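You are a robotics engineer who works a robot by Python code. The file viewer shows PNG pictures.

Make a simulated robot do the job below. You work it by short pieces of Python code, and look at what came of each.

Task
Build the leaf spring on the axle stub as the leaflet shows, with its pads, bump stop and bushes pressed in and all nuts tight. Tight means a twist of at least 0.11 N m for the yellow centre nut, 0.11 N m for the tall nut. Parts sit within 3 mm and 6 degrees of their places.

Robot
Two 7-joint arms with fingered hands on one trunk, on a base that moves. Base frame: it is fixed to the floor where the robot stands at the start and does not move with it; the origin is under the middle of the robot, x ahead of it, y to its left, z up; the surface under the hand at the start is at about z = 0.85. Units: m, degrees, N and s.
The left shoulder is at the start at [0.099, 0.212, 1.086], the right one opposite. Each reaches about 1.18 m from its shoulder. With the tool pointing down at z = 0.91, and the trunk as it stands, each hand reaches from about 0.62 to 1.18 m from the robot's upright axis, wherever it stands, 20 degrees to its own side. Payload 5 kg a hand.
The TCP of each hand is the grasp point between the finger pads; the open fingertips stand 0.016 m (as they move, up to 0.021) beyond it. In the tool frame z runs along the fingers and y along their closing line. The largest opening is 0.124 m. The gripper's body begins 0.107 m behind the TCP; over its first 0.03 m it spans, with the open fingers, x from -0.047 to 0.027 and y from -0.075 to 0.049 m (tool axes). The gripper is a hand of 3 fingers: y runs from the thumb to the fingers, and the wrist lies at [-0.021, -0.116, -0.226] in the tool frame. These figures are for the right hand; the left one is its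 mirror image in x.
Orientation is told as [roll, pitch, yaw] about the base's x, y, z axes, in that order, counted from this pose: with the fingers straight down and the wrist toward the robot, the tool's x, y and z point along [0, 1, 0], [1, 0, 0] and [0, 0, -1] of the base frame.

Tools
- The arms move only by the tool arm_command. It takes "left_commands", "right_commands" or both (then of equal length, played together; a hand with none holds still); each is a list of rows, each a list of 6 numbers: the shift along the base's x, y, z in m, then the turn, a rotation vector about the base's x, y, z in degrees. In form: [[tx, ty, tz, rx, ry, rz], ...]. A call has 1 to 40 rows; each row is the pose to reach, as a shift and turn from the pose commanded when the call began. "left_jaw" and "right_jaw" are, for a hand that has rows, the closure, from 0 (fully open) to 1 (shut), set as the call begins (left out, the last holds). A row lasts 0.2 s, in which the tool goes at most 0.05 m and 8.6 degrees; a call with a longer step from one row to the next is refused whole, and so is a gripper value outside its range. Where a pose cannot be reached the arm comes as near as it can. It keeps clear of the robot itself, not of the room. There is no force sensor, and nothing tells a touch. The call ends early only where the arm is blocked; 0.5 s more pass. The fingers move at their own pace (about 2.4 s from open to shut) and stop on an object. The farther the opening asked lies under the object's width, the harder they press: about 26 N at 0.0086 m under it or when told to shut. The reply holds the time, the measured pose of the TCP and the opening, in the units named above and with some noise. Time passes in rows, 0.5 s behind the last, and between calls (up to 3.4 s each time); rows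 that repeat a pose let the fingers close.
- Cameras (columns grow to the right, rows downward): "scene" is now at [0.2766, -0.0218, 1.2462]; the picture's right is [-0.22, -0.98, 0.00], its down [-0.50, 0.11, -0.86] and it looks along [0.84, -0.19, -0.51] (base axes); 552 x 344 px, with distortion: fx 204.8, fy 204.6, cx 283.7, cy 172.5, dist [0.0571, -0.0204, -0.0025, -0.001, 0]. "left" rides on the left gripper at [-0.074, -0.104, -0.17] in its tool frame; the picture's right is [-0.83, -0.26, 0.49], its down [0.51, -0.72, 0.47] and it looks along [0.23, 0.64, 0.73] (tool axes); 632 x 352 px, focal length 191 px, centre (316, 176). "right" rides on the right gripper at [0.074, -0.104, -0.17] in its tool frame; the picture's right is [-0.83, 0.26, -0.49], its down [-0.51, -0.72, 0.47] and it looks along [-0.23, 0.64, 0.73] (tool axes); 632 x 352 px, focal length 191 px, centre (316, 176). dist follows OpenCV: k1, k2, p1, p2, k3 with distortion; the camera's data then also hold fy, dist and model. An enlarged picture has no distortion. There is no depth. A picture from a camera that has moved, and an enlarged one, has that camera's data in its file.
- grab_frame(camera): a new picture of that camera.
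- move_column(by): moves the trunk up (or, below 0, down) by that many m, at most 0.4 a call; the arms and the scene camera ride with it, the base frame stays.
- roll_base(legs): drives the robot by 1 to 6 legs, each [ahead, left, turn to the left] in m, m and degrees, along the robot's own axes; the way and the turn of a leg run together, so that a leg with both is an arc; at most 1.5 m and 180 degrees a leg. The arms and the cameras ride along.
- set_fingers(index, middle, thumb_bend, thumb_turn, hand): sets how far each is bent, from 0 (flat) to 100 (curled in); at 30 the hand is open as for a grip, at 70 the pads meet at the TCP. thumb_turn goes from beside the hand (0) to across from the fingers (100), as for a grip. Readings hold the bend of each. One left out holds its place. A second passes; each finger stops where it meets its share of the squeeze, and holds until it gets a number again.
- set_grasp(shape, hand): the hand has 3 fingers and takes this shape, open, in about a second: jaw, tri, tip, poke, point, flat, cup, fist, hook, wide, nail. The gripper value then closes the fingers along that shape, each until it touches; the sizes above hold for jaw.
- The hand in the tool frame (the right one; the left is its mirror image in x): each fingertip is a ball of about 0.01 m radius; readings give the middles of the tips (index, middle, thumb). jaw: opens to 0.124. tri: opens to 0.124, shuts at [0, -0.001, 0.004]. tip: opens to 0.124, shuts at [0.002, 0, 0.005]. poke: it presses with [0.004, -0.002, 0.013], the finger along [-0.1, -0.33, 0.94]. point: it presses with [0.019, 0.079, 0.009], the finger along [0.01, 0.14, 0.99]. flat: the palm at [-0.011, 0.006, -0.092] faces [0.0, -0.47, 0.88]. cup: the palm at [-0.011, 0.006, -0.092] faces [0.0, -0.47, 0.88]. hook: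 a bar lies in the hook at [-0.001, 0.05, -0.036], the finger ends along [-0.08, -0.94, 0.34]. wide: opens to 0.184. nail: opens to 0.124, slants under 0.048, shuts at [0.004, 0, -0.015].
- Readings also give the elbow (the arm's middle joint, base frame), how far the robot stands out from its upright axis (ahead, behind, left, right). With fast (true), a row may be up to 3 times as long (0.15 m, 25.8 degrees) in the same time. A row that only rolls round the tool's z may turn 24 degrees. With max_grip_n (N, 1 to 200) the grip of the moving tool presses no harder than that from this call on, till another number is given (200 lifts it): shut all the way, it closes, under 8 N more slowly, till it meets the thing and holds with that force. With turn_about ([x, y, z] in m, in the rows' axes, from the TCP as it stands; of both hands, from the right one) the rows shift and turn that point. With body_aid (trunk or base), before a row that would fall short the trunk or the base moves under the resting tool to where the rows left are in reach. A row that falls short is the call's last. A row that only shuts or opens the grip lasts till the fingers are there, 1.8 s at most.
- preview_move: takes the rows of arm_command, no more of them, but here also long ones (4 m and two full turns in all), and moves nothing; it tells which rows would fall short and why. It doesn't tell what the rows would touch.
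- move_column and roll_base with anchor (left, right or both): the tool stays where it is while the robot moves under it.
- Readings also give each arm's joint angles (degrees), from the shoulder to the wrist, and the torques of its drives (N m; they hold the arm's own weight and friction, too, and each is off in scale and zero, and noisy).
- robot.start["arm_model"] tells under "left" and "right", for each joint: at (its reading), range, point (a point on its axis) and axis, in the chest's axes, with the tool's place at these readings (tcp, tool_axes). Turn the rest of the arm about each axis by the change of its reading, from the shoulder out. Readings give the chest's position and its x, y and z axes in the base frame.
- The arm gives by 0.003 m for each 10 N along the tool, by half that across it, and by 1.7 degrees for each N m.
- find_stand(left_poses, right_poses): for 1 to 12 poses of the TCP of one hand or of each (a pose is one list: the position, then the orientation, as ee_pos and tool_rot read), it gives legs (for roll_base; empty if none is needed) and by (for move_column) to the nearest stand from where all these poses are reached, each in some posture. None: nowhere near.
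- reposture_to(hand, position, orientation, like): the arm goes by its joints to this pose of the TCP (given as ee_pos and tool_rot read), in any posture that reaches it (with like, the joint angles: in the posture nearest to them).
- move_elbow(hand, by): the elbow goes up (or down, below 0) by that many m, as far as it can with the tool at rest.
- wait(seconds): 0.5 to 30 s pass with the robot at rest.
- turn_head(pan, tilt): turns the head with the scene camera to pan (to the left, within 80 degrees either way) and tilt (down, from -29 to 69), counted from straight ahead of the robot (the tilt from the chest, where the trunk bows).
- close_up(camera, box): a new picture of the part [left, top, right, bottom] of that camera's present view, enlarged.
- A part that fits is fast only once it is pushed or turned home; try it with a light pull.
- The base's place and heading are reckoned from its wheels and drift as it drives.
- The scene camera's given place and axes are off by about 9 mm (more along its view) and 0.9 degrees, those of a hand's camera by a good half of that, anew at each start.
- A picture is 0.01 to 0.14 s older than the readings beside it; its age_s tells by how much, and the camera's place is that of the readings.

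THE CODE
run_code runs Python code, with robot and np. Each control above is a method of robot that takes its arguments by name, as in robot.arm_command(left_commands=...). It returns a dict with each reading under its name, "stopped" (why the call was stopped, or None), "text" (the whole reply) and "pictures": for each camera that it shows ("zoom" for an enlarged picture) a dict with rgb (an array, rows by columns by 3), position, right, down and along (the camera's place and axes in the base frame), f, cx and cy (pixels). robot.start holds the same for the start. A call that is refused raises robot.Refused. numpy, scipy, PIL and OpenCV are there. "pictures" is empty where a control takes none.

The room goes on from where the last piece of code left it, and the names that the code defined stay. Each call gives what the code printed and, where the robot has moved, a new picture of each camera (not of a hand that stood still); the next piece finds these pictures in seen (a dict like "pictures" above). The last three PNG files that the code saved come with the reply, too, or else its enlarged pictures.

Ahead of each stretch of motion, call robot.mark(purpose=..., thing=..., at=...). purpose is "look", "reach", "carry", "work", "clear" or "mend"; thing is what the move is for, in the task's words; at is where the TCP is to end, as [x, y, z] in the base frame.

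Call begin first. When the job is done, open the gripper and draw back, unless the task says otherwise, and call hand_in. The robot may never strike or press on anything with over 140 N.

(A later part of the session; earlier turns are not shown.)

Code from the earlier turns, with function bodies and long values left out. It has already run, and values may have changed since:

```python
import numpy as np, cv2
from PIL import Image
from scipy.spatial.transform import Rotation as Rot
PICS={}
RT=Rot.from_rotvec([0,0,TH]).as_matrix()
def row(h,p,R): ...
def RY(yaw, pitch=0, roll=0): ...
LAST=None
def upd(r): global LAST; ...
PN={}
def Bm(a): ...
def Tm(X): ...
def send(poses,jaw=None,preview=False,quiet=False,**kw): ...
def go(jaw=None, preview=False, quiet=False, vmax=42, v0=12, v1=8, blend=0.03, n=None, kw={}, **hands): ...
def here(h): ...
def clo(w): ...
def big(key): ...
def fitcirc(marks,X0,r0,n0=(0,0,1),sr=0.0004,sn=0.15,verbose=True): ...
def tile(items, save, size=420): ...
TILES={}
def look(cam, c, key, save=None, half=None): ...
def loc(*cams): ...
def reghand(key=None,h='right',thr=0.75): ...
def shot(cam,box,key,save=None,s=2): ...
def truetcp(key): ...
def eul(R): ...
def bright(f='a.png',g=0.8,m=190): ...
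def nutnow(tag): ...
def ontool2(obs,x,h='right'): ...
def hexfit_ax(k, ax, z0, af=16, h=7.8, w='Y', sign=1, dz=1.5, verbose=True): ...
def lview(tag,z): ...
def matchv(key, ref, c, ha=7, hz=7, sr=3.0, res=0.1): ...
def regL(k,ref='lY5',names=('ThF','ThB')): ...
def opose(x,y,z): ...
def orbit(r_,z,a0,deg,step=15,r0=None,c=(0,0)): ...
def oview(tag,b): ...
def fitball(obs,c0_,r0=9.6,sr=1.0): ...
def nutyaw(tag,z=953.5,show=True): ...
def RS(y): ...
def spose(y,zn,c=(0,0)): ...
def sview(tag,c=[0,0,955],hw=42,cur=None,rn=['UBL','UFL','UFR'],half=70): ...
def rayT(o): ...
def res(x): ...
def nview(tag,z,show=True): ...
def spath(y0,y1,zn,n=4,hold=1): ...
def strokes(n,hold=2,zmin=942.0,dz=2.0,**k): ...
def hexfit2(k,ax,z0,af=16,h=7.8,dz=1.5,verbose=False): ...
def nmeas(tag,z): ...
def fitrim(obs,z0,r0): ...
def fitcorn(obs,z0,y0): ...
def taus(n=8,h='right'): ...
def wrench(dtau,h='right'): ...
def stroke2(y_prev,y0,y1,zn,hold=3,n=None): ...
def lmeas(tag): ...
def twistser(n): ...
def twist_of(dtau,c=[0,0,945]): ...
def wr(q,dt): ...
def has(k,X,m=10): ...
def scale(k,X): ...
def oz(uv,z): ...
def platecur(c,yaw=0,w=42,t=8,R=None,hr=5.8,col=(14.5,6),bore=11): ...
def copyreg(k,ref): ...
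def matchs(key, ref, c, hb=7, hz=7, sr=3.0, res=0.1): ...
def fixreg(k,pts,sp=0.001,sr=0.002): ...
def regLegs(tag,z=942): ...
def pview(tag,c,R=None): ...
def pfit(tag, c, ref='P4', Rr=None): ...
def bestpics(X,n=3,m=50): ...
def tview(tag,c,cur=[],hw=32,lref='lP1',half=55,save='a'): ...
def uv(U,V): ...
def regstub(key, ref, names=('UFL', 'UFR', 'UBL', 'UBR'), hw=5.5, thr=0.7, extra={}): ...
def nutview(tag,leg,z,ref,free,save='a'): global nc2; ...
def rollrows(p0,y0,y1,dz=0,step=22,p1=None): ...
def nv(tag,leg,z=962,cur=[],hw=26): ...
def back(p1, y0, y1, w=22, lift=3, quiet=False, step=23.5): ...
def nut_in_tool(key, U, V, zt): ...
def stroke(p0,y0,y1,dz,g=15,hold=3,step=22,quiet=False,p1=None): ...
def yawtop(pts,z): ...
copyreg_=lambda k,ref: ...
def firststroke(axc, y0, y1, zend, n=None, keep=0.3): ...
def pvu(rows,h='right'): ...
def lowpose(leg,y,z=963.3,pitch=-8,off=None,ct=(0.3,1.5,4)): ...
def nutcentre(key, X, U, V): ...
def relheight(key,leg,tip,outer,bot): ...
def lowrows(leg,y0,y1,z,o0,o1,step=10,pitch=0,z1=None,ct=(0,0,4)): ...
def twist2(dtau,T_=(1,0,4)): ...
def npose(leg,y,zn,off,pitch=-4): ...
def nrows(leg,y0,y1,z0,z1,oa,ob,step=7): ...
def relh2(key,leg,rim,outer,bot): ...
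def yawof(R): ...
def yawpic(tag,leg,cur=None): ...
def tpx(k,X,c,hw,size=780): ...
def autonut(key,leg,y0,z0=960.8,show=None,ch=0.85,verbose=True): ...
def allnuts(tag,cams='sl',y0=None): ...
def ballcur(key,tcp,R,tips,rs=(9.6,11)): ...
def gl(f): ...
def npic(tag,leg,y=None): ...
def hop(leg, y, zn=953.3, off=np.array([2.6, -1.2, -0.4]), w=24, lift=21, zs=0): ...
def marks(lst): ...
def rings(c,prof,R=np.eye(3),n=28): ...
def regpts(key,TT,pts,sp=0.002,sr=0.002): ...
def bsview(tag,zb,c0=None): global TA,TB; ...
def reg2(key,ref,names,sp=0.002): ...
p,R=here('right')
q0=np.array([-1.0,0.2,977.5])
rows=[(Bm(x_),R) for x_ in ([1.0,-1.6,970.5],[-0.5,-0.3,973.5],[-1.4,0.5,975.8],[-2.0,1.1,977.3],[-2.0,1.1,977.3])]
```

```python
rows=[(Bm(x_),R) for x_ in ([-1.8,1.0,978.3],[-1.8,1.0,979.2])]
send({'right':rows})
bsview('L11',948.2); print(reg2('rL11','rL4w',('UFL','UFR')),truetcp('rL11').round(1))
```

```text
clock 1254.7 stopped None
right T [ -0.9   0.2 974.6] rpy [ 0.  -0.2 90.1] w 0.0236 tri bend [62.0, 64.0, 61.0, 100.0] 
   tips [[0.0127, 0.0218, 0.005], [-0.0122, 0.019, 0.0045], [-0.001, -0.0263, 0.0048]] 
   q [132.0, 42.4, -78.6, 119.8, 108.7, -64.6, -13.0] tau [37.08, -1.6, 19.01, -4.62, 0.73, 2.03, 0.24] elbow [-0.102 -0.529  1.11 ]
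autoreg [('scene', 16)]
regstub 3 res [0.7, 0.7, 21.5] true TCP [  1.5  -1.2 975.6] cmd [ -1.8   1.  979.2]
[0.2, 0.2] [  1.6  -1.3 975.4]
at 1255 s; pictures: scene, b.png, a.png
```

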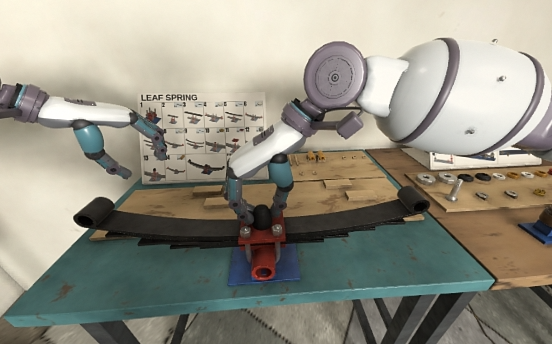

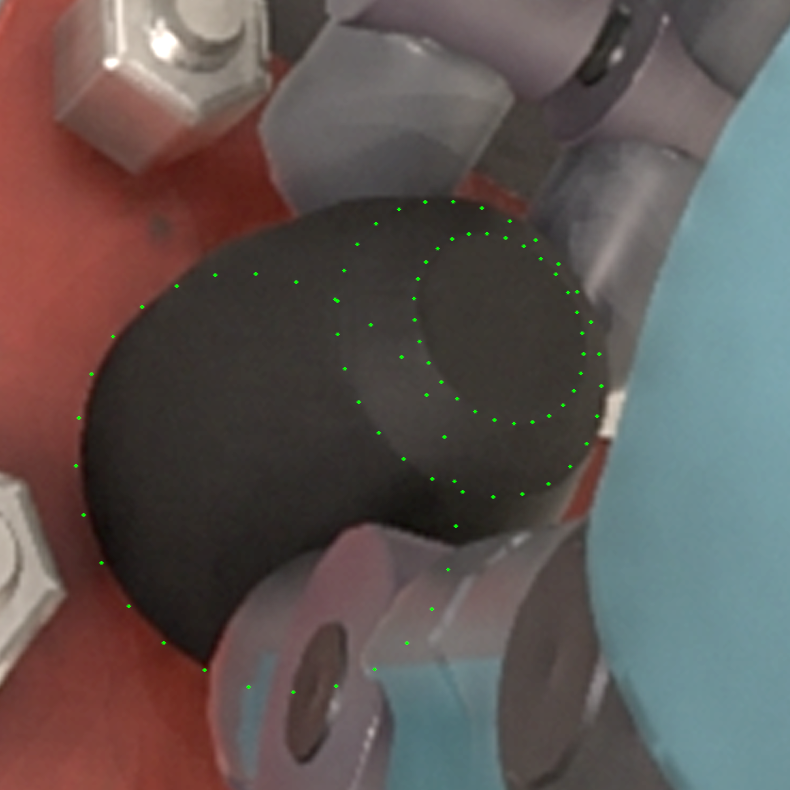

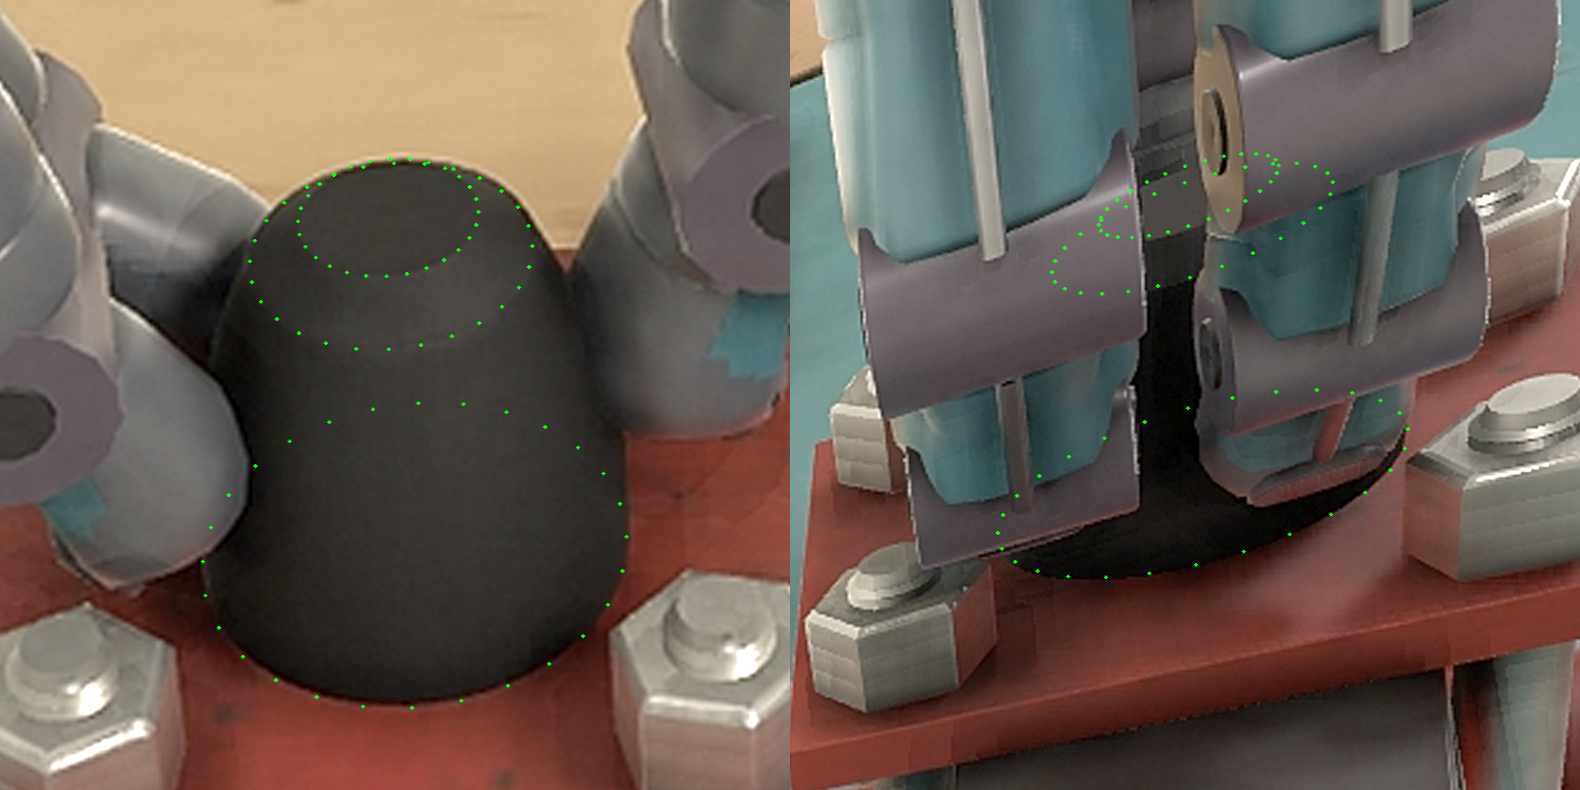

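```python
cU_=np.array([430,-200,875.])
tile([('rBU2',cU_,60,[]),('rBU1',cU_,60,[])],'a',size=790); TA=dict(TILES)
tile([('sBU1',cU_,60,[]),('lBU1',cU_,60,[])],'b',size=790); TB=dict(TILES)
shot('scene',[170,148,230,184],'leaf14'); Image.fromarray(big('leaf14')).save('c.png')
```

```text
at 1255 s; pictures: a.png, b.png, c.png
```

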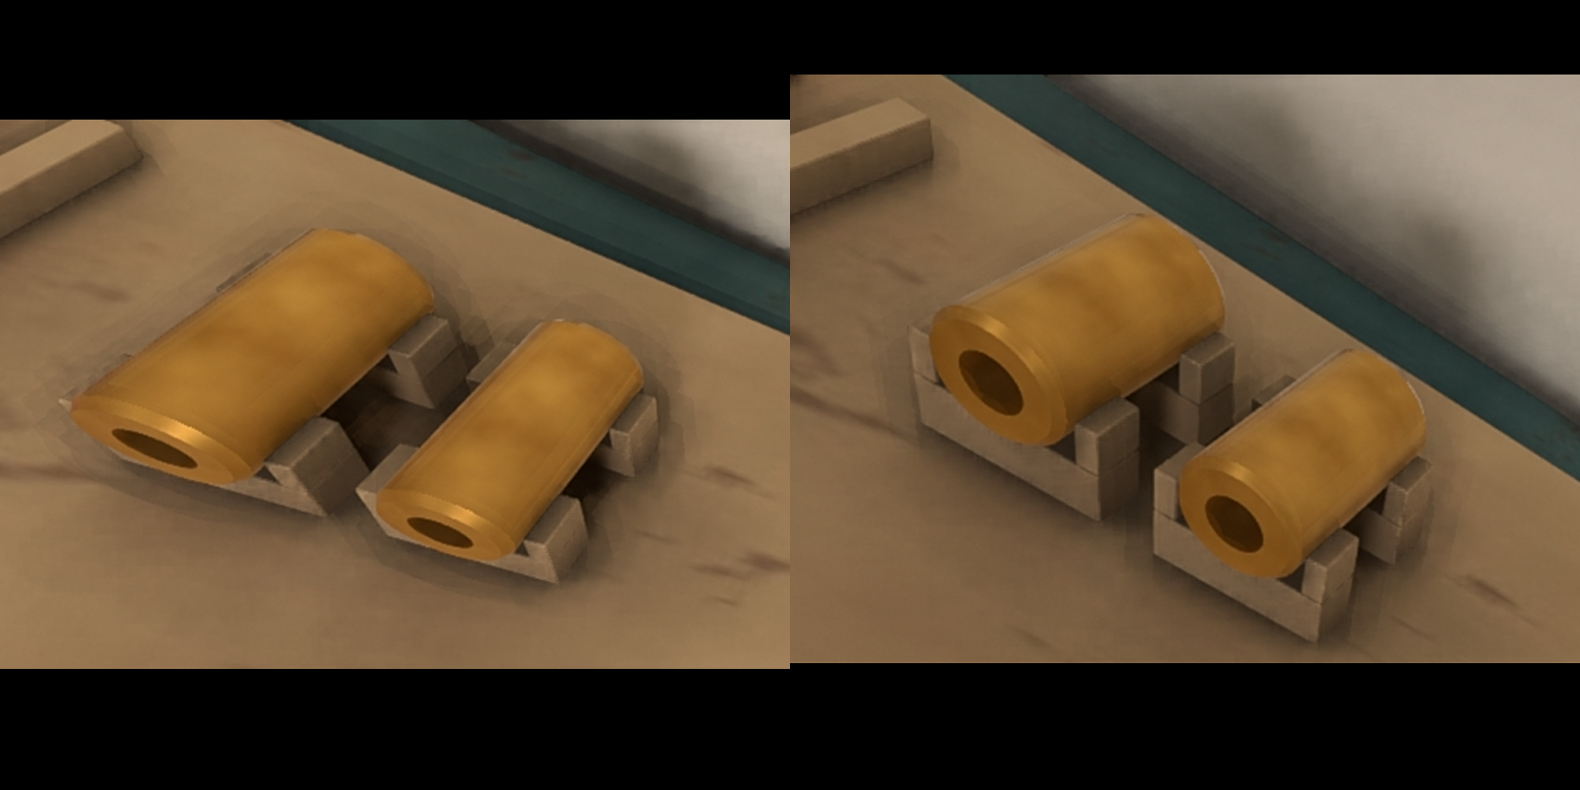

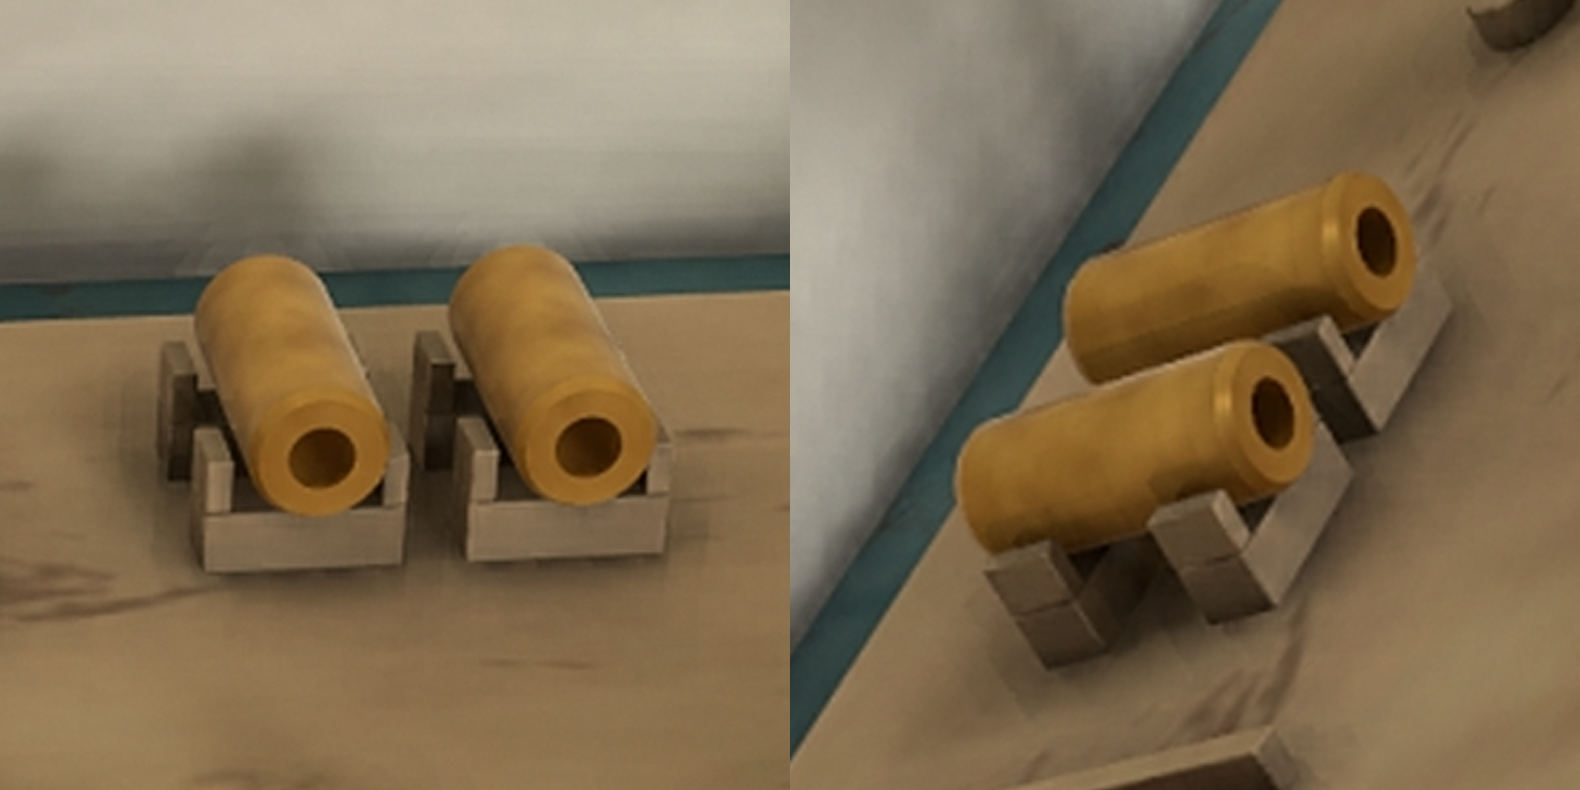

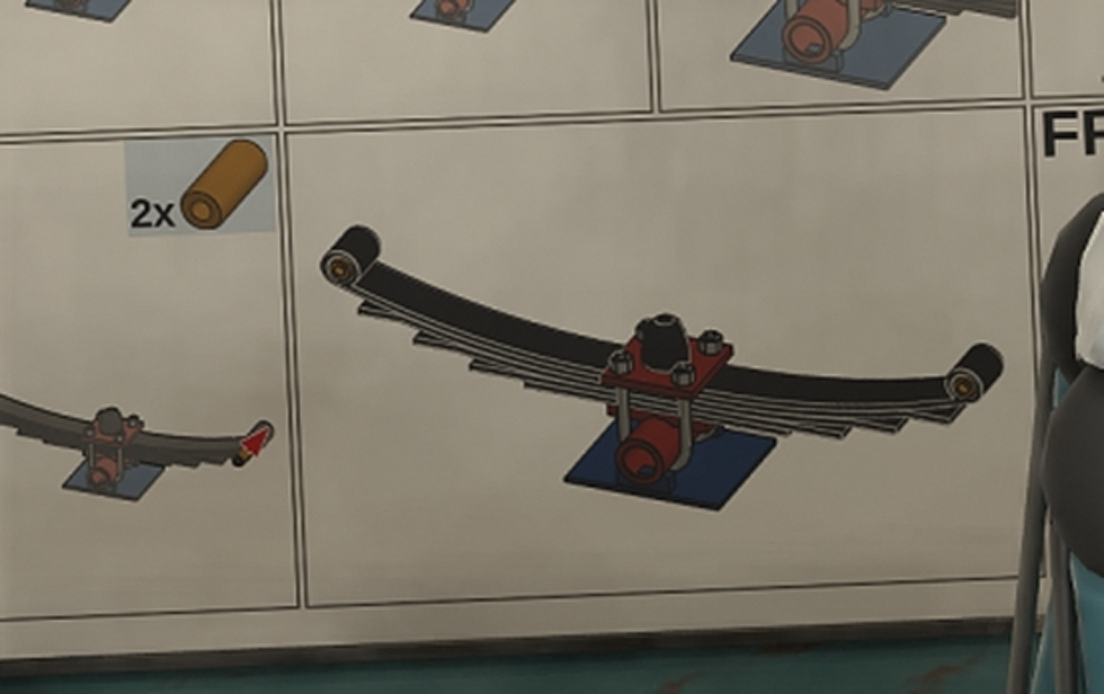

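```python
h1=marks([(TA,[(112,432),(150,434),(198,463),(160,460),(959,365),(985,354),(1023,395),(1005,414),(975,400)]),(TB,[(288,458),(322,427),(355,455),(322,487),(1253,400),(1270,377),(1293,425),(1278,449)])])
h2=marks([(TA,[(407,521),(440,521),(473,543),(440,544),(1205,510),(1228,495),(1264,535),(1245,552),(1218,540)]),(TB,[(555,448),(588,417),(621,445),(588,477),(1357,228),(1373,207),(1397,252),(1381,276)])])
b1,n1_=fitcirc(h1,[408,-183,876],5,n0=(1,0,0),sr=0.001,sn=0.01)
b2,n2_=fitcirc(h2,[408,-220,876],5,n0=(1,0,0),sr=0.001,sn=0.01)
def cyl(c,r_,a0,a1,ax=np.array([1.,0,0]),n=24):
    ax=ax/np.linalg.norm(ax); e1=np.cross([0,0,1],ax); e1/=np.linalg.norm(e1); e2=np.cross(ax,e1)
    return [np.array([Bm(np.array(c)+ax*s_+r_*(np.cos(t)*e1+np.sin(t)*e2)) for t in np.linspace(0,2*np.pi,n,endpoint=False)]) for s_ in (a0,a1)]
cur=cyl(b1,10.5,1.5,42.5)+cyl(b2,10.5,1.5,42.5)
tile([('rBU2',cU_,48,cur),('rBU1',cU_,48,cur)],'a',size=790)
tile([('sBU1',cU_,48,cur),('lBU1',cU_,48,cur)],'b',size=790)
```

```text
circle [ 404.8 -183.3  877.6] r 5.0 normal [ 1.     0.004 -0.001] max res mm 0.63
circle [ 404.7 -222.7  877.6] r 5.0 normal [ 1.     0.004 -0.007] max res mm 0.64
at 1255 s; pictures: a.png, b.png
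```

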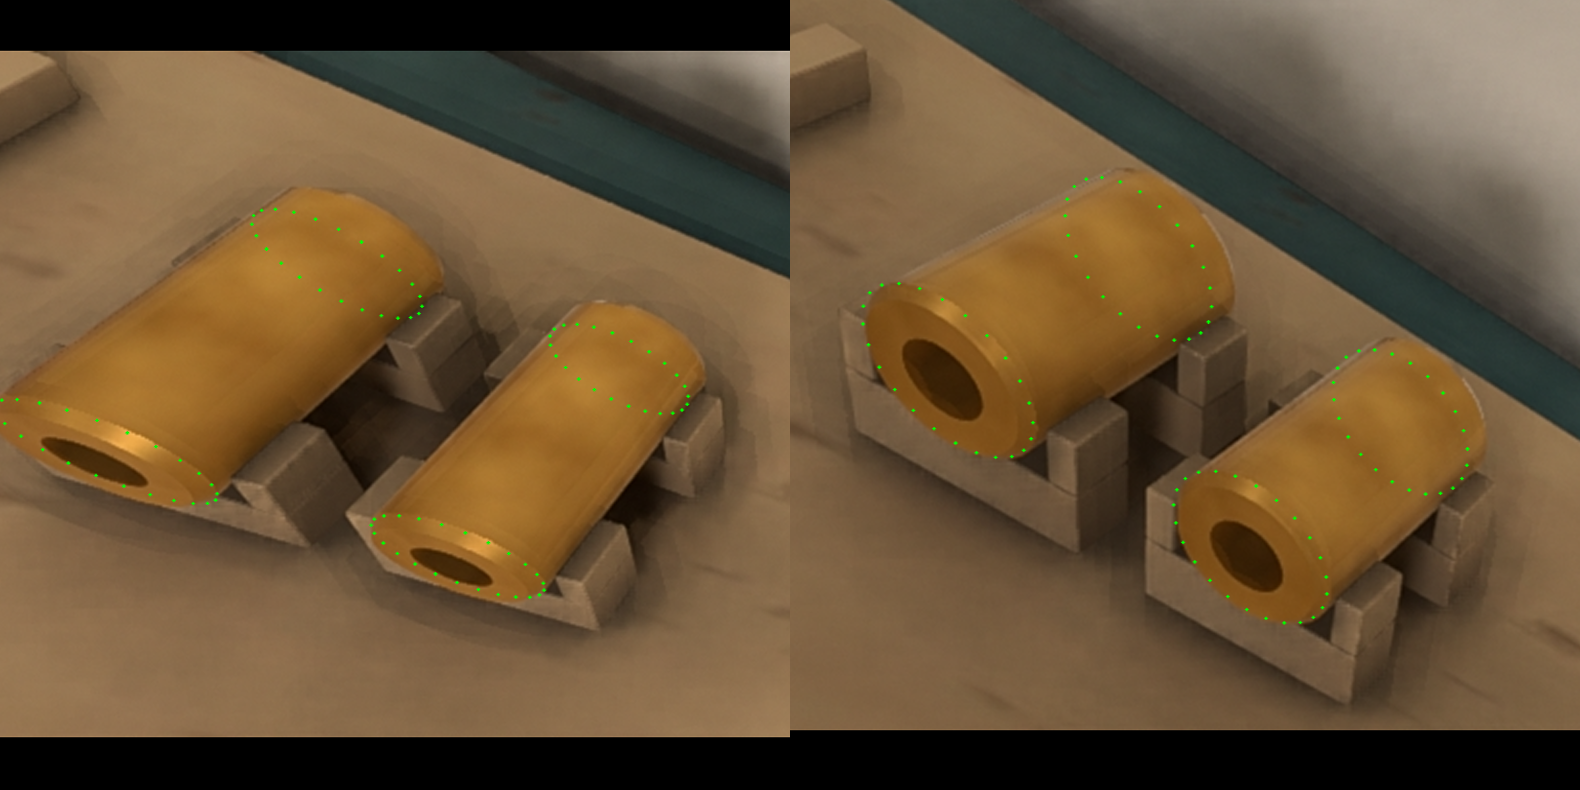

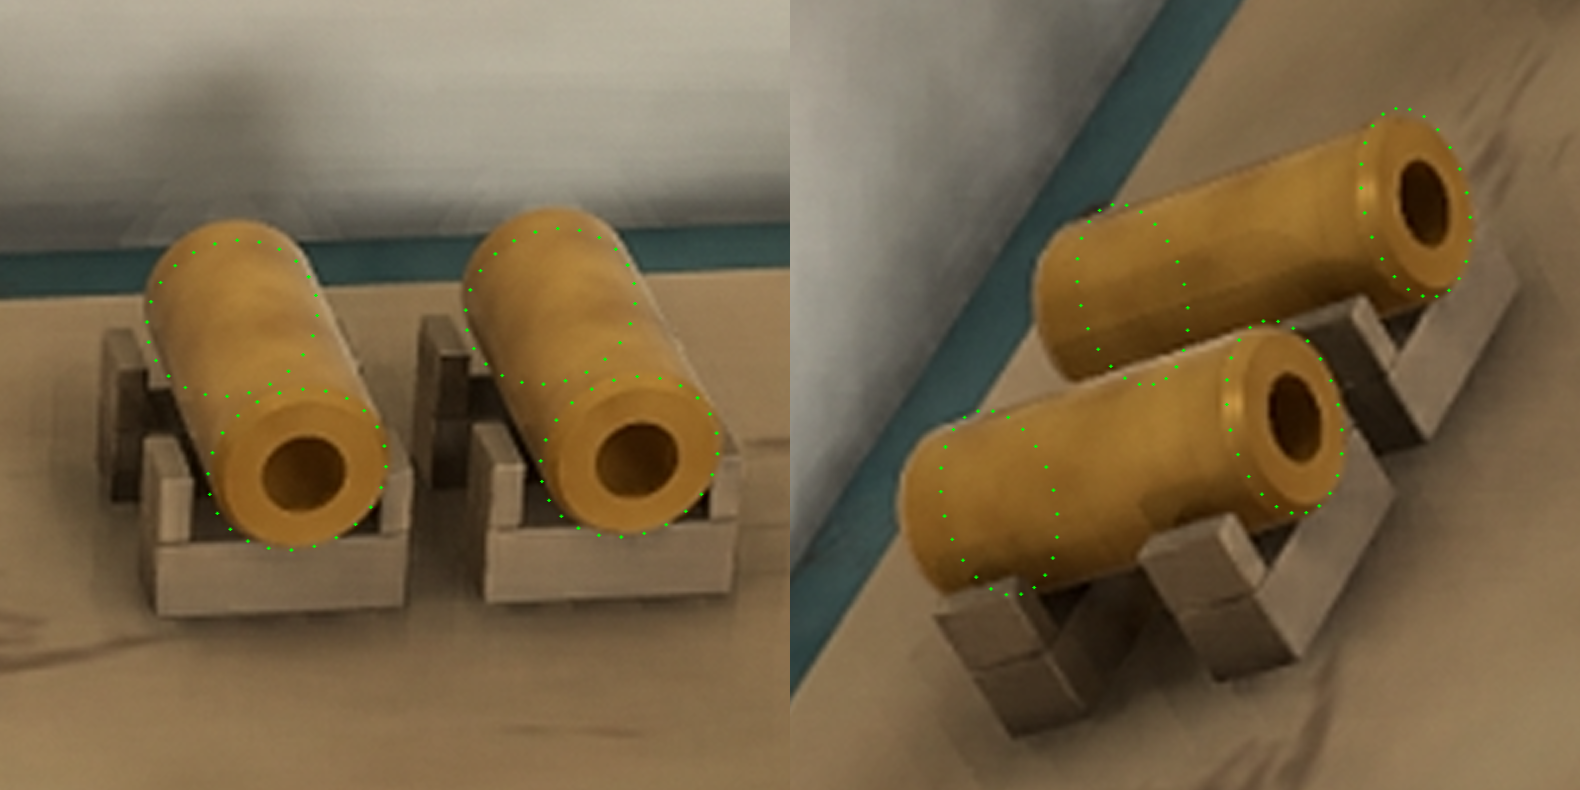

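```python
def boxc(a0,a1,b0,b1,z0,z1):
    return np.array([Bm([a,b,z]) for a in (a0,a1) for b in (b0,b1) for z in (z0,z1)])
cur=[]
for bb_ in (b1,b2):
    cur+=cyl(bb_,10.4,1.5,48.5)
    for a0 in (5,35):
        for s_ in (-1,1): cur.append(boxc(bb_[0]+a0,bb_[0]+a0+10,bb_[1]+s_*11.2,bb_[1]+s_*15.2,867.3,876.3))
tile([('rBU2',cU_,48,cur),('rBU1',cU_,48,cur)],'a',size=790)
tile([('sBU1',cU_,48,cur),('lBU1',cU_,48,cur)],'b',size=790)
Image.fromarray(big('leafl')[490:590,705:975]).resize((1600,592),Image.BICUBIC).save('c.png')
```

```text
at 1255 s; pictures: a.png, b.png, c.png
```

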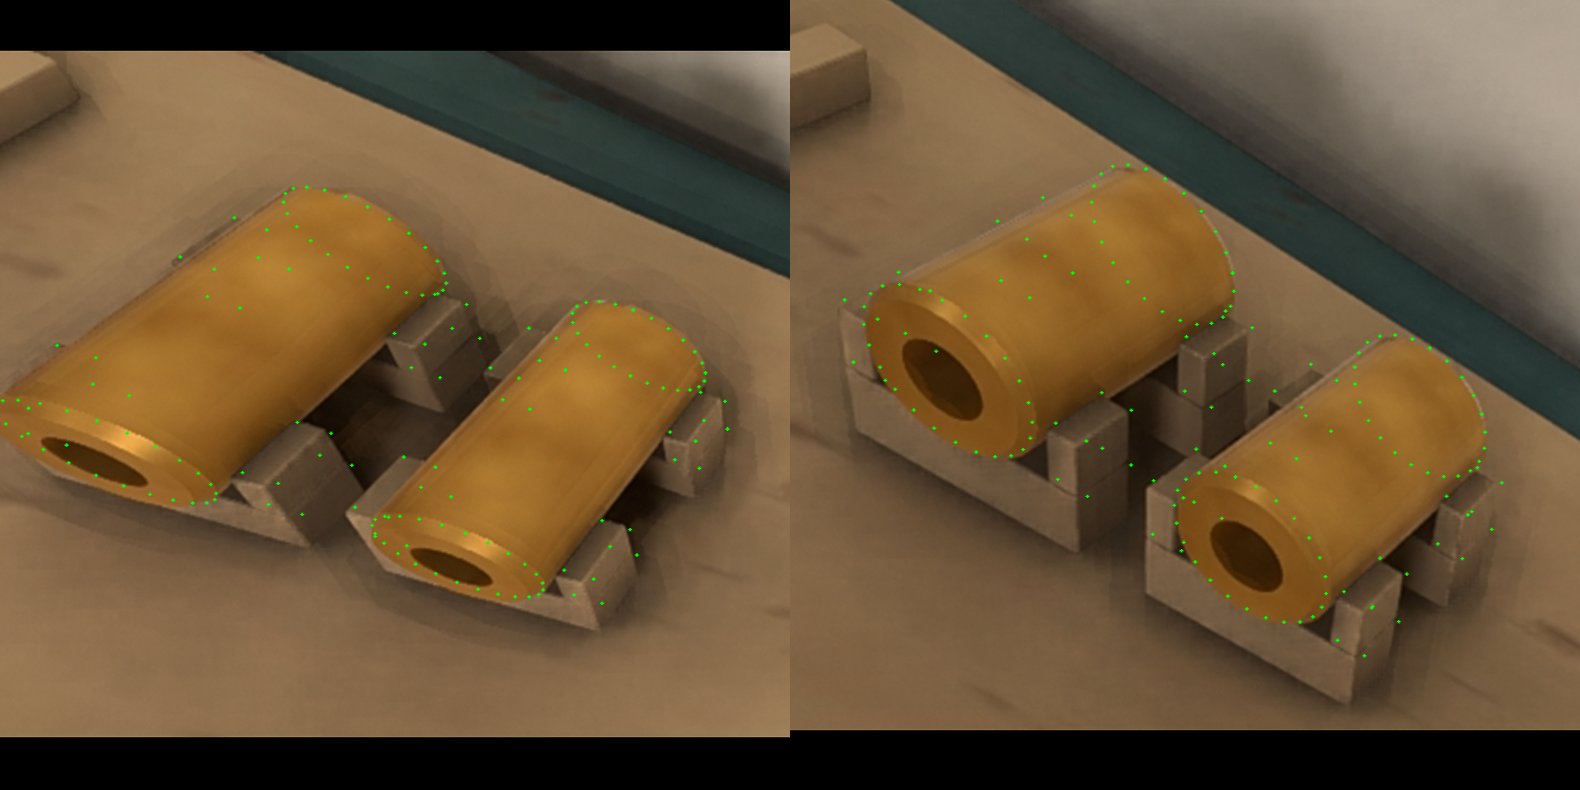

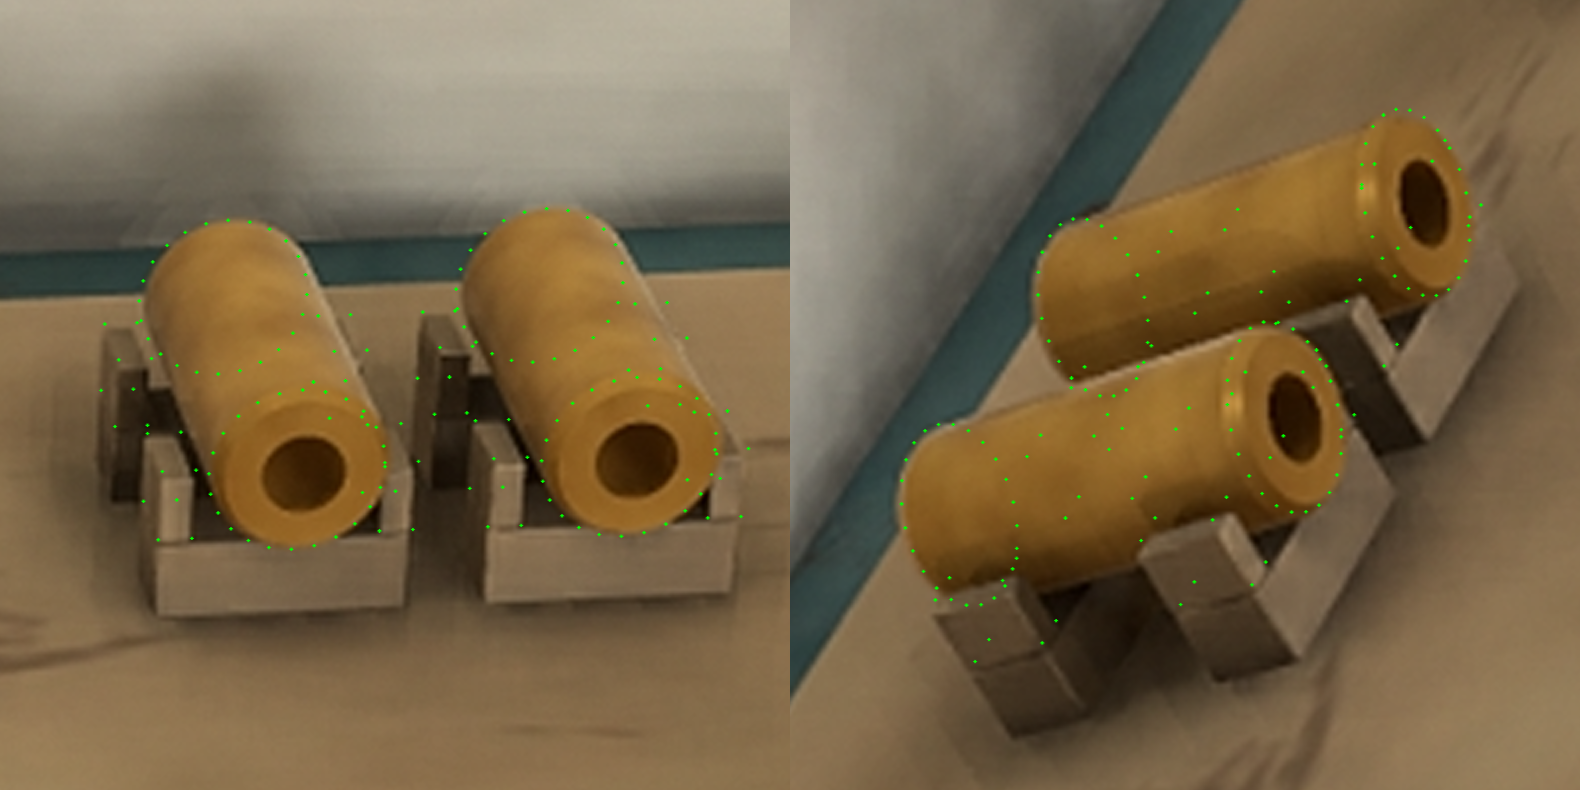

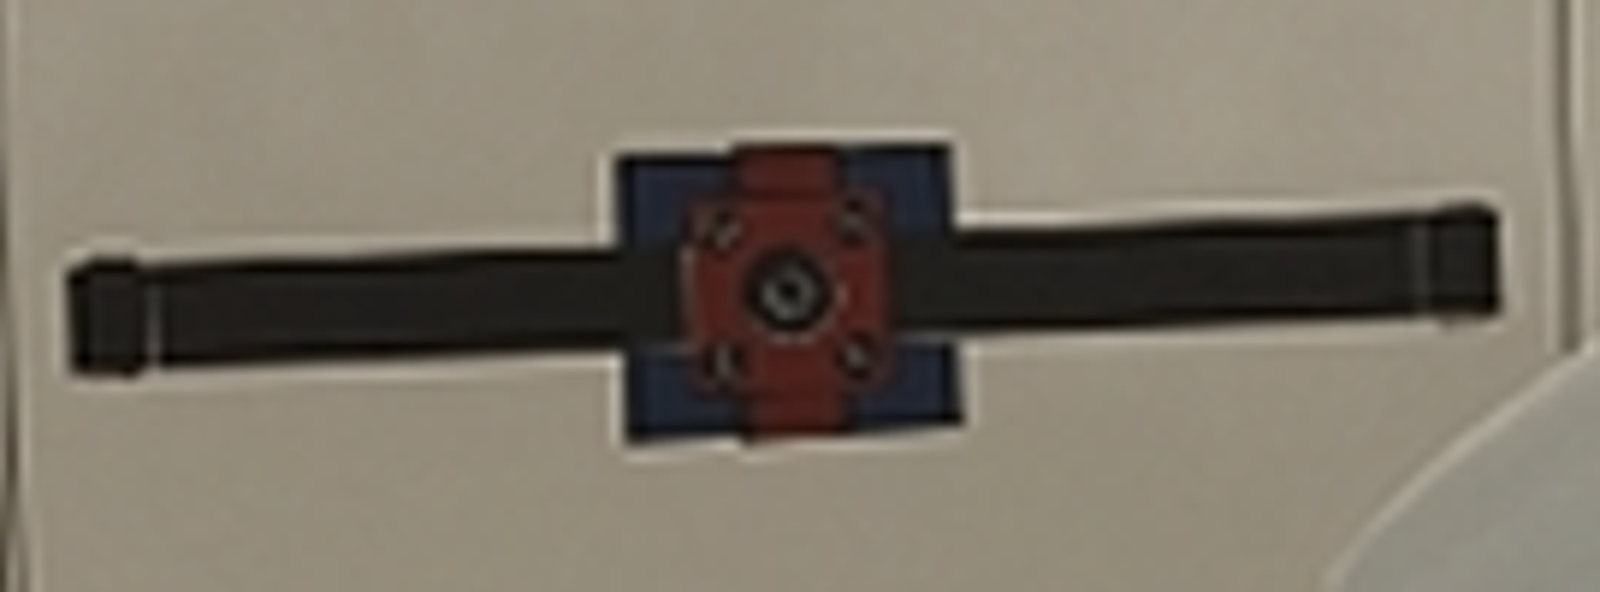

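```python
import inspect
print(here('right'), here('left'))
```

```text
(array([ -1.8,   1. , 979.2]), array([[-0.9218,  0.3876,  0.    ],
       [ 0.3876,  0.9218,  0.    ],
       [ 0.    ,  0.    , -1.    ]])) (array([ 149.,  272., 1015.]), array([[ 0.9553,  0.2855,  0.0765],
       [ 0.2956, -0.9228, -0.2473],
       [-0.    ,  0.2588, -0.9659]]))
at 1255 s; pictures: none, as the robot has not moved
```

```python
robot.mark(purpose='clear',thing='bump stop',at=list(Bm([-1,0.2,1025])))
R90=RY(90)
r=send({'right':[(Bm([-1.2,0.4,977]),R90)]*3},jaw={'right':clo(52)})
r=go(right=[([-1.2,0.4,1025],R90)],vmax=25,v0=8)
print(r['right_opening'] if 'right_opening' in r else r.keys())
```

```text
clock 1255.8 stopped None
right T [ -1.3   1.1 977.2] rpy [ 0.1  0.  90. ] w 0.0382 tri bend [56.0, 58.0, 57.0, 100.0] 
   tips [[0.0133, 0.0304, 0.0044], [-0.0116, 0.0286, 0.0049], [-0.0006, -0.0344, 0.0044]] 
   q [132.1, 42.3, -78.6, 119.7, 108.6, -64.7, -12.8] tau [33.03, 0.15, 15.08, -4.71, -0.21, 1.28, -0.1] elbow [-0.105 -0.53   1.109]
clock 1257.0 stopped None
right T [  -1.1    0.6 1025.9] rpy [-0.1 -0.2 90. ] w 0.0526 tri bend [54.0, 53.0, 53.0, 100.0] 
   tips [[0.0133, 0.0347, 0.0046], [-0.0128, 0.0353, 0.0049], [0.0001, -0.0373, 0.0043]] 
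   q [135.2, 41.4, -76.2, 117.5, 112.4, -67.7, -12.5] tau [32.76, -1.79, 14.82, -5.36, 0.41, 1.0, 0.07] elbow [-0.1   -0.524  1.135]
dict_keys(['stopped', 'text', 'clock', 'left_ee_pos', 'left_tool_rot', 'left_gripper_width', 'left_shape', 'left_bend', 'left_fingertips', 'left_joint angles', 'left_joint torques', 'left_elbow', 'right_ee_pos', 'right_tool_rot', 'right_gripper_width', 'right_shape', 'right_bend', 'right_fingertips', 'right_joint angles', 'right_joint torques', 'right_elbow', "right joints allow a turn about the tool's z of", 'trunk travel left (down, up)', 'robot x, y, heading', 'stands out', 'chest position', 'chest axes', 'head pan, tilt', 'pictures'])
at 1257 s; pictures: scene, right
```

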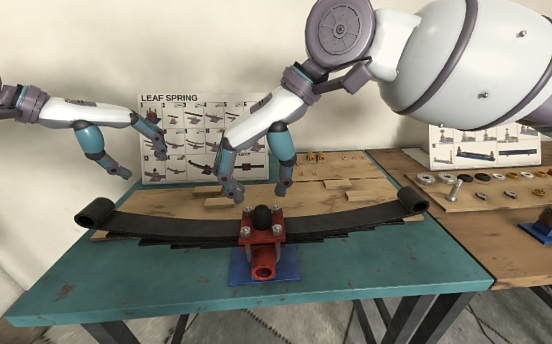

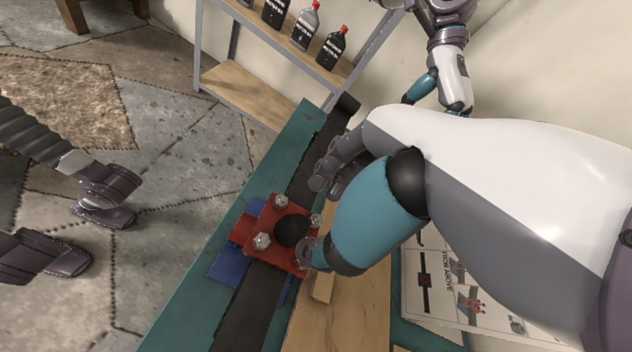

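```python
RB2=RY(90,-15)
r=go(right=[([200,-110,1020],RY(90,-7)),([429,-222,935],RB2)],preview=True)
for lab,p,R in [('grasp2',[429,-222,882],RB2),('eyeR',[-40,-285,996],RB2),('eyeR0',[-20,-285,992],RY(0)),('eyeR-20',[-20,-285,992],RY(-20)),('eyeL',[-40,285,992],RY(90)),('eyeL0',[-20,285,992],RY(0)),('eyeL20',[-20,285,992],RY(30))]:
    r=robot.preview_move(right_commands=[[float(x) for x in row('right',Bm(p),R)]]); print(lab,r['text'][:300])
```

```text
16 rows: right hand would fall short: row 15, 16 (row 15: the arm is stretched; short by 0.012 m and 0.0 degrees; the last pose is in reach with the trunk moved by -0.15 m; with body_aid the robot looks for a place from which the rows are in reach)
right fingertips at the last pose, as now bent (base frame): [[0.974, -0.331, 0.941], [0.999, -0.34, 0.94], [0.959, -0.4, 0.922]]
grasp2 right hand would fall short: row 1 (row 1: the arm is stretched; short by 0.018 m and 1.0 degrees; the last pose is in reach with the trunk moved by -0.1 m; with body_aid the robot looks for a place from which the rows are in reach)
right fingertips at the last pose, as now bent (base frame): [[0.97
eyeR every row is in reach
right fingertips at the last pose, as now bent (base frame): [[0.517, -0.207, 1.002], [0.542, -0.216, 1.001], [0.502, -0.276, 0.983]]
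eyeR0 every row is in reach
right fingertips at the last pose, as now bent (base frame): [[0.572, -0.254, 0.989], [0.562, -0.278, 0.988], [0.5, -0.238, 0.989]]
eyeR-20 every row is in reach
right fingertips at the last pose, as now bent (base frame): [[0.569, -0.266, 0.989], [0.552, -0.286, 0.988], [0.507, -0.227, 0.989]]
eyeL every row is in reach
right fingertips at the last pose, as now bent (base frame): [[0.739, 0.318, 0.989], [0.763, 0.309, 0.988], [0.723, 0.247, 0.989]]
eyeL0 every row is in reach
right fingertips at the last pose, as now bent (base frame): [[0.793, 0.272, 0.989], [0.783, 0.247, 0.988], [0.721, 0.288, 0.989]]
eyeL20 every row is in reach
right fingertips at the last pose, as now bent (base frame): [[0.788, 0.291, 0.989], [0.793, 0.265, 0.988], [0.719, 0.269, 0.989]]
at 1257 s; pictures: scene
```

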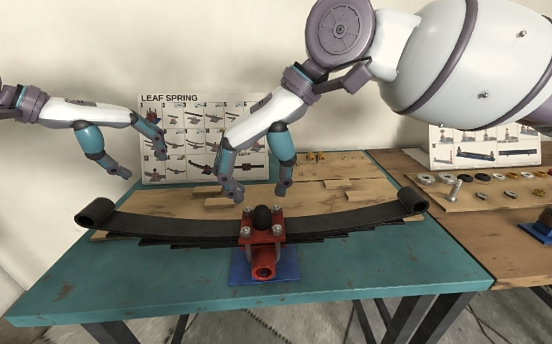

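```python
for roll in (-10,-15,-20,-25):
    for lab,p,R in [('hover2',[429,-222,930],RY(90,-15,roll)),('grasp2',[429,-222,880],RY(90,-15,roll)),('grasp1',[429,-183,880],RY(90,0,roll)),('eyeR',[-80,-285,996],RY(90,-15,roll)),('eyeL',[-80,285,992],RY(90,0,roll))]:
        r=robot.preview_move(right_commands=[[float(x) for x in row('right',Bm(p),R)]]); print(roll,lab,r['text'].split('\n')[0][:200])
print((RY(90,-15,-20).T@RT).round(2))
```

```text
-10 hover2 every row is in reach
-10 grasp2 every row is in reach
-10 grasp1 every row is in reach
-10 eyeR every row is in reach
-10 eyeL every row is in reach
-15 hover2 every row is in reach
-15 grasp2 every row is in reach
-15 grasp1 every row is in reach
-15 eyeR every row is in reach
-15 eyeL every row is in reach
-20 hover2 every row is in reach
-20 grasp2 every row is in reach
-20 grasp1 every row is in reach
-20 eyeR every row is in reach
-20 eyeL every row is in reach
-25 hover2 every row is in reach
-25 grasp2 every row is in reach
-25 grasp1 every row is in reach
-25 eyeR every row is in reach
-25 eyeL every row is in reach
[[-0.94  0.09 -0.33]
 [ 0.    0.97  0.26]
 [ 0.34  0.24 -0.91]]
at 1257 s; pictures: scene
```

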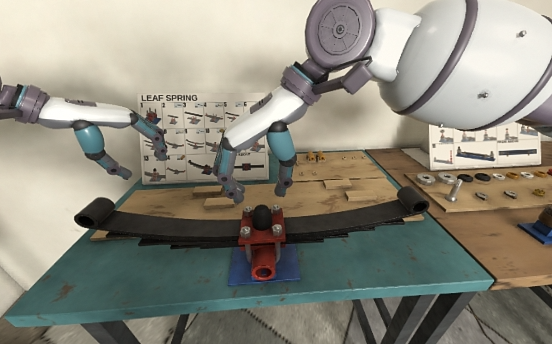

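```python
RB2=RY(90,-15,-15)
robot.mark(purpose='reach',thing='first orange bush',at=list(Bm([429,-222,882])))
upd(robot.set_grasp(shape='tip',hand='right'))
r=go(right=[([220,-120,1015],RY(90,-8,-8)),([420,-224,925],RB2)],jaw={'right':clo(36)},kw=dict(max_grip_n=8))
```

```text
clock 1261.8 stopped None
right T [ 418.6 -225.   927.9] rpy [-14.7 -14.6  89.9] w 0.037 tip bend [58.0, 93.0, 58.0, 100.0] 
   tips [[0.0007, 0.0266, 0.0051], [-0.0131, -0.004, -0.0574], [-0.0003, -0.0292, 0.0024]] 
   q [121.2, 30.7, -66.8, 46.3, 119.8, -75.9, -82.4] tau [48.44, 1.57, 12.33, 4.21, 1.32, 0.48, 0.19] elbow [-0.05  -0.45   1.042]
at 1262 s; pictures: scene, right
```

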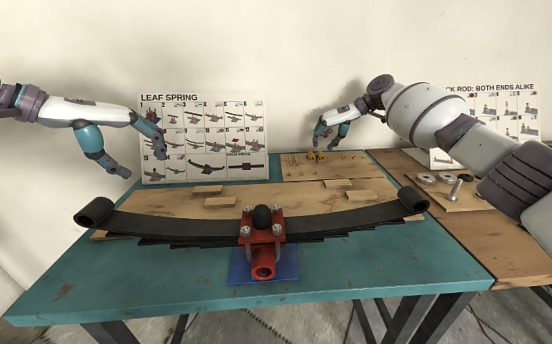

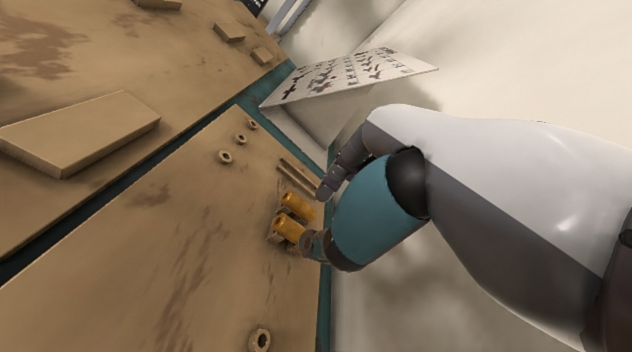

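```python
loc('scene'); print(reghand())
b1=np.array([404.8,-183.3,877.6]); b2=np.array([404.7,-222.7,877.6])
def bushcur(f,ax=np.array([1.,0,0])): 
    return cyl(f,10.4,1.5,48.5,ax)+cyl(f,5,0,0,ax,n=12)[:1]
tview('B0',[425,-205,885],bushcur(b1)+bushcur(b2),hw=55)
```

```text
autoreg [('scene', 18)]
hand reg 3 pts, res 1.0 true TCP [ 421.2 -227.2  926.1] read [ 419.2 -225.5  926.5] cmd [ 420. -224.  925.]
[ 421.1722 -227.1552  926.114 ]
at 1262 s; pictures: a.png
```

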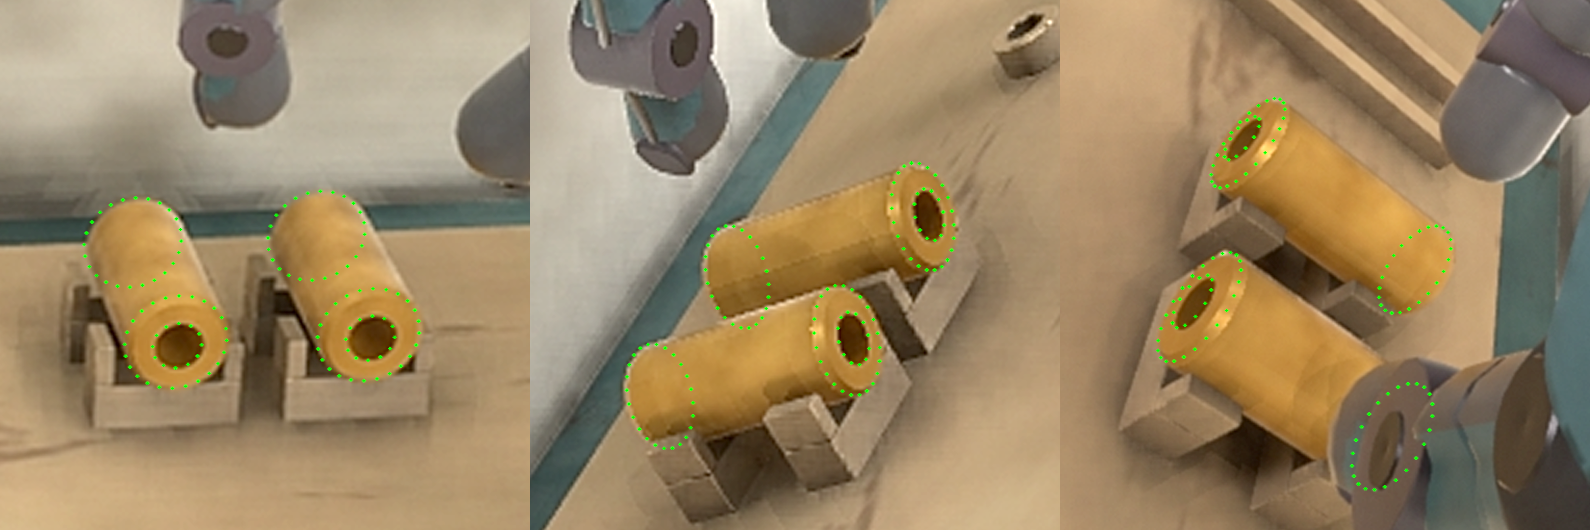

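```python
def tipsview(tag,c,hw=45,cur=[],cams='slr'):
    k='r'+tag; t,R=PICS[k]['tcp']; x=PN.get(PICS[k]['pose'],np.zeros(6))
    tt=Tm(t+x[:3]+np.cross(x[3:],t-PICS[k]['position'])); Rt=Rot.from_rotvec(x[3:]).as_matrix()@R
    tips=LAST['right_fingertips']
    print('true tcp',tt.round(1),'index',(tt+(Rt@np.array(tips[0])*1000)@RT).round(1),'thumb',(tt+(Rt@np.array(tips[2])*1000)@RT).round(1))
    tile([(c_+tag,c,hw,ballcur(c_+tag,tt,Rt,tips)+cur) for c_ in cams],'a',size=530); bright('a.png'); return tt,Rt
look('right',[425,-222,905],'rB0',half=70); look('scene',[425,-222,905],'sB0'); look('left',[425,-222,905],'lB0')
tipsview('B0',[425,-222,910],hw=50)
```

```text
true tcp [ 421.2 -227.2  926.1] index [ 421.8 -200.1  927.9] thumb [ 422.  -254.9  916.6]
at 1262 s; pictures: a.png
```

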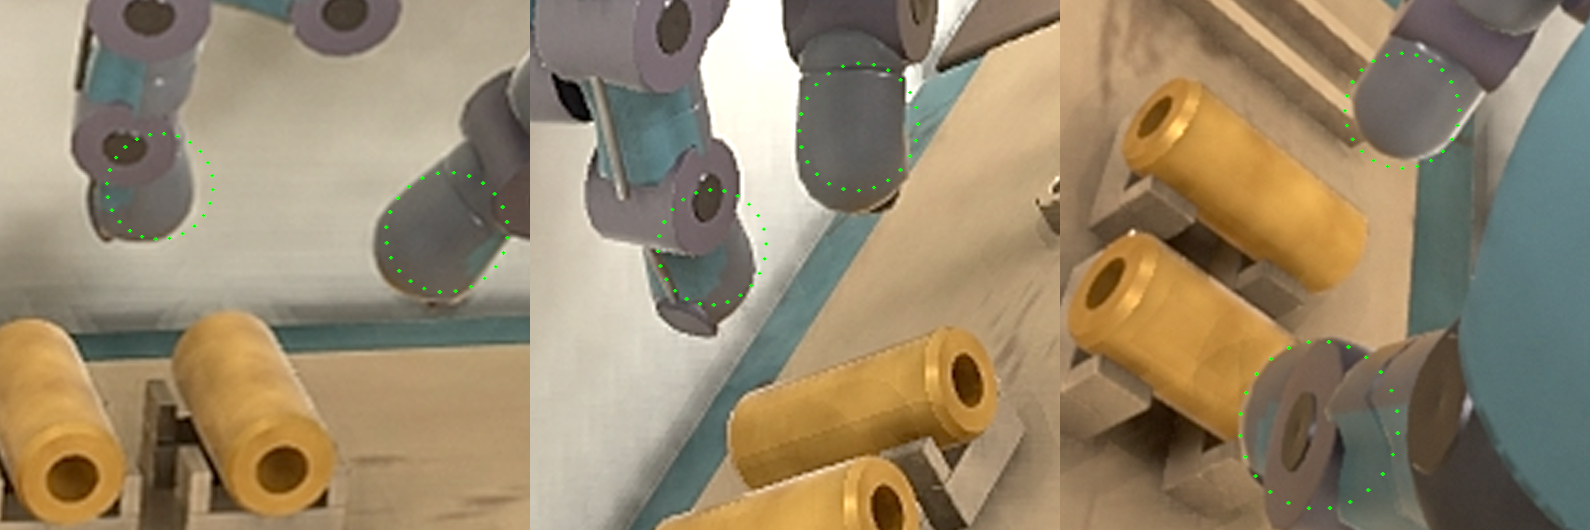

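```python
OFFT=np.array([0.9,-0.8,-0.5])
mid=np.array([429.2,-222.7-1.5-0.8,877.6+3.3])
G2=mid-(RB2@np.array([0.5,-1,3.8]))@RT-OFFT; print(G2)
r=go(right=[(G2+[0,0,20],RB2),(G2+[0,0,6],RB2)],jaw={'right':clo(27)},vmax=16,v0=8,v1=4,blend=0.01)
def bview(tag,c,hw=40,cur=[]):
    look('right',c,'r'+tag,half=60); look('scene',c,'s'+tag); look('left',c,'l'+tag); copyreg('l'+tag,'lP1')
    tt=here('right')[0]+OFFT; Rt=here('right')[1]; tips=LAST['right_fingertips']
    print('index',(tt+(Rt@np.array(tips[0])*1000)@RT).round(1),'thumb',(tt+(Rt@np.array(tips[2])*1000)@RT).round(1))
    tile([(c_+tag,c,hw,ballcur(c_+tag,tt,Rt,tips)+cur) for c_ in 'slr'],'a',size=530); bright('a.png')
loc('scene'); bview('B1',[425,-218,885],cur=bushcur(b2))
```

```text
[ 427.7995 -224.2176  885.3293]
clock 1263.0 stopped None
right T [ 425.2 -224.   894.1] rpy [-14.7 -15.2  89.9] w 0.0289 tip bend [63.0, 94.0, 60.0, 100.0] 
   tips [[0.0016, 0.02, 0.0035], [-0.0129, -0.005, -0.0582], [0.0001, -0.0233, 0.0031]] 
   q [119.2, 29.8, -67.5, 44.1, 120.9, -74.6, -85.4] tau [48.14, 2.07, 11.64, 3.51, 1.47, 0.37, 0.13] elbow [-0.049 -0.445  1.028]
autoreg [('scene', 31)]
index [ 428.1 -204.7  892.3] thumb [ 429.4 -246.7  881.9]
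at 1263 s; pictures: scene, right, a.png
```

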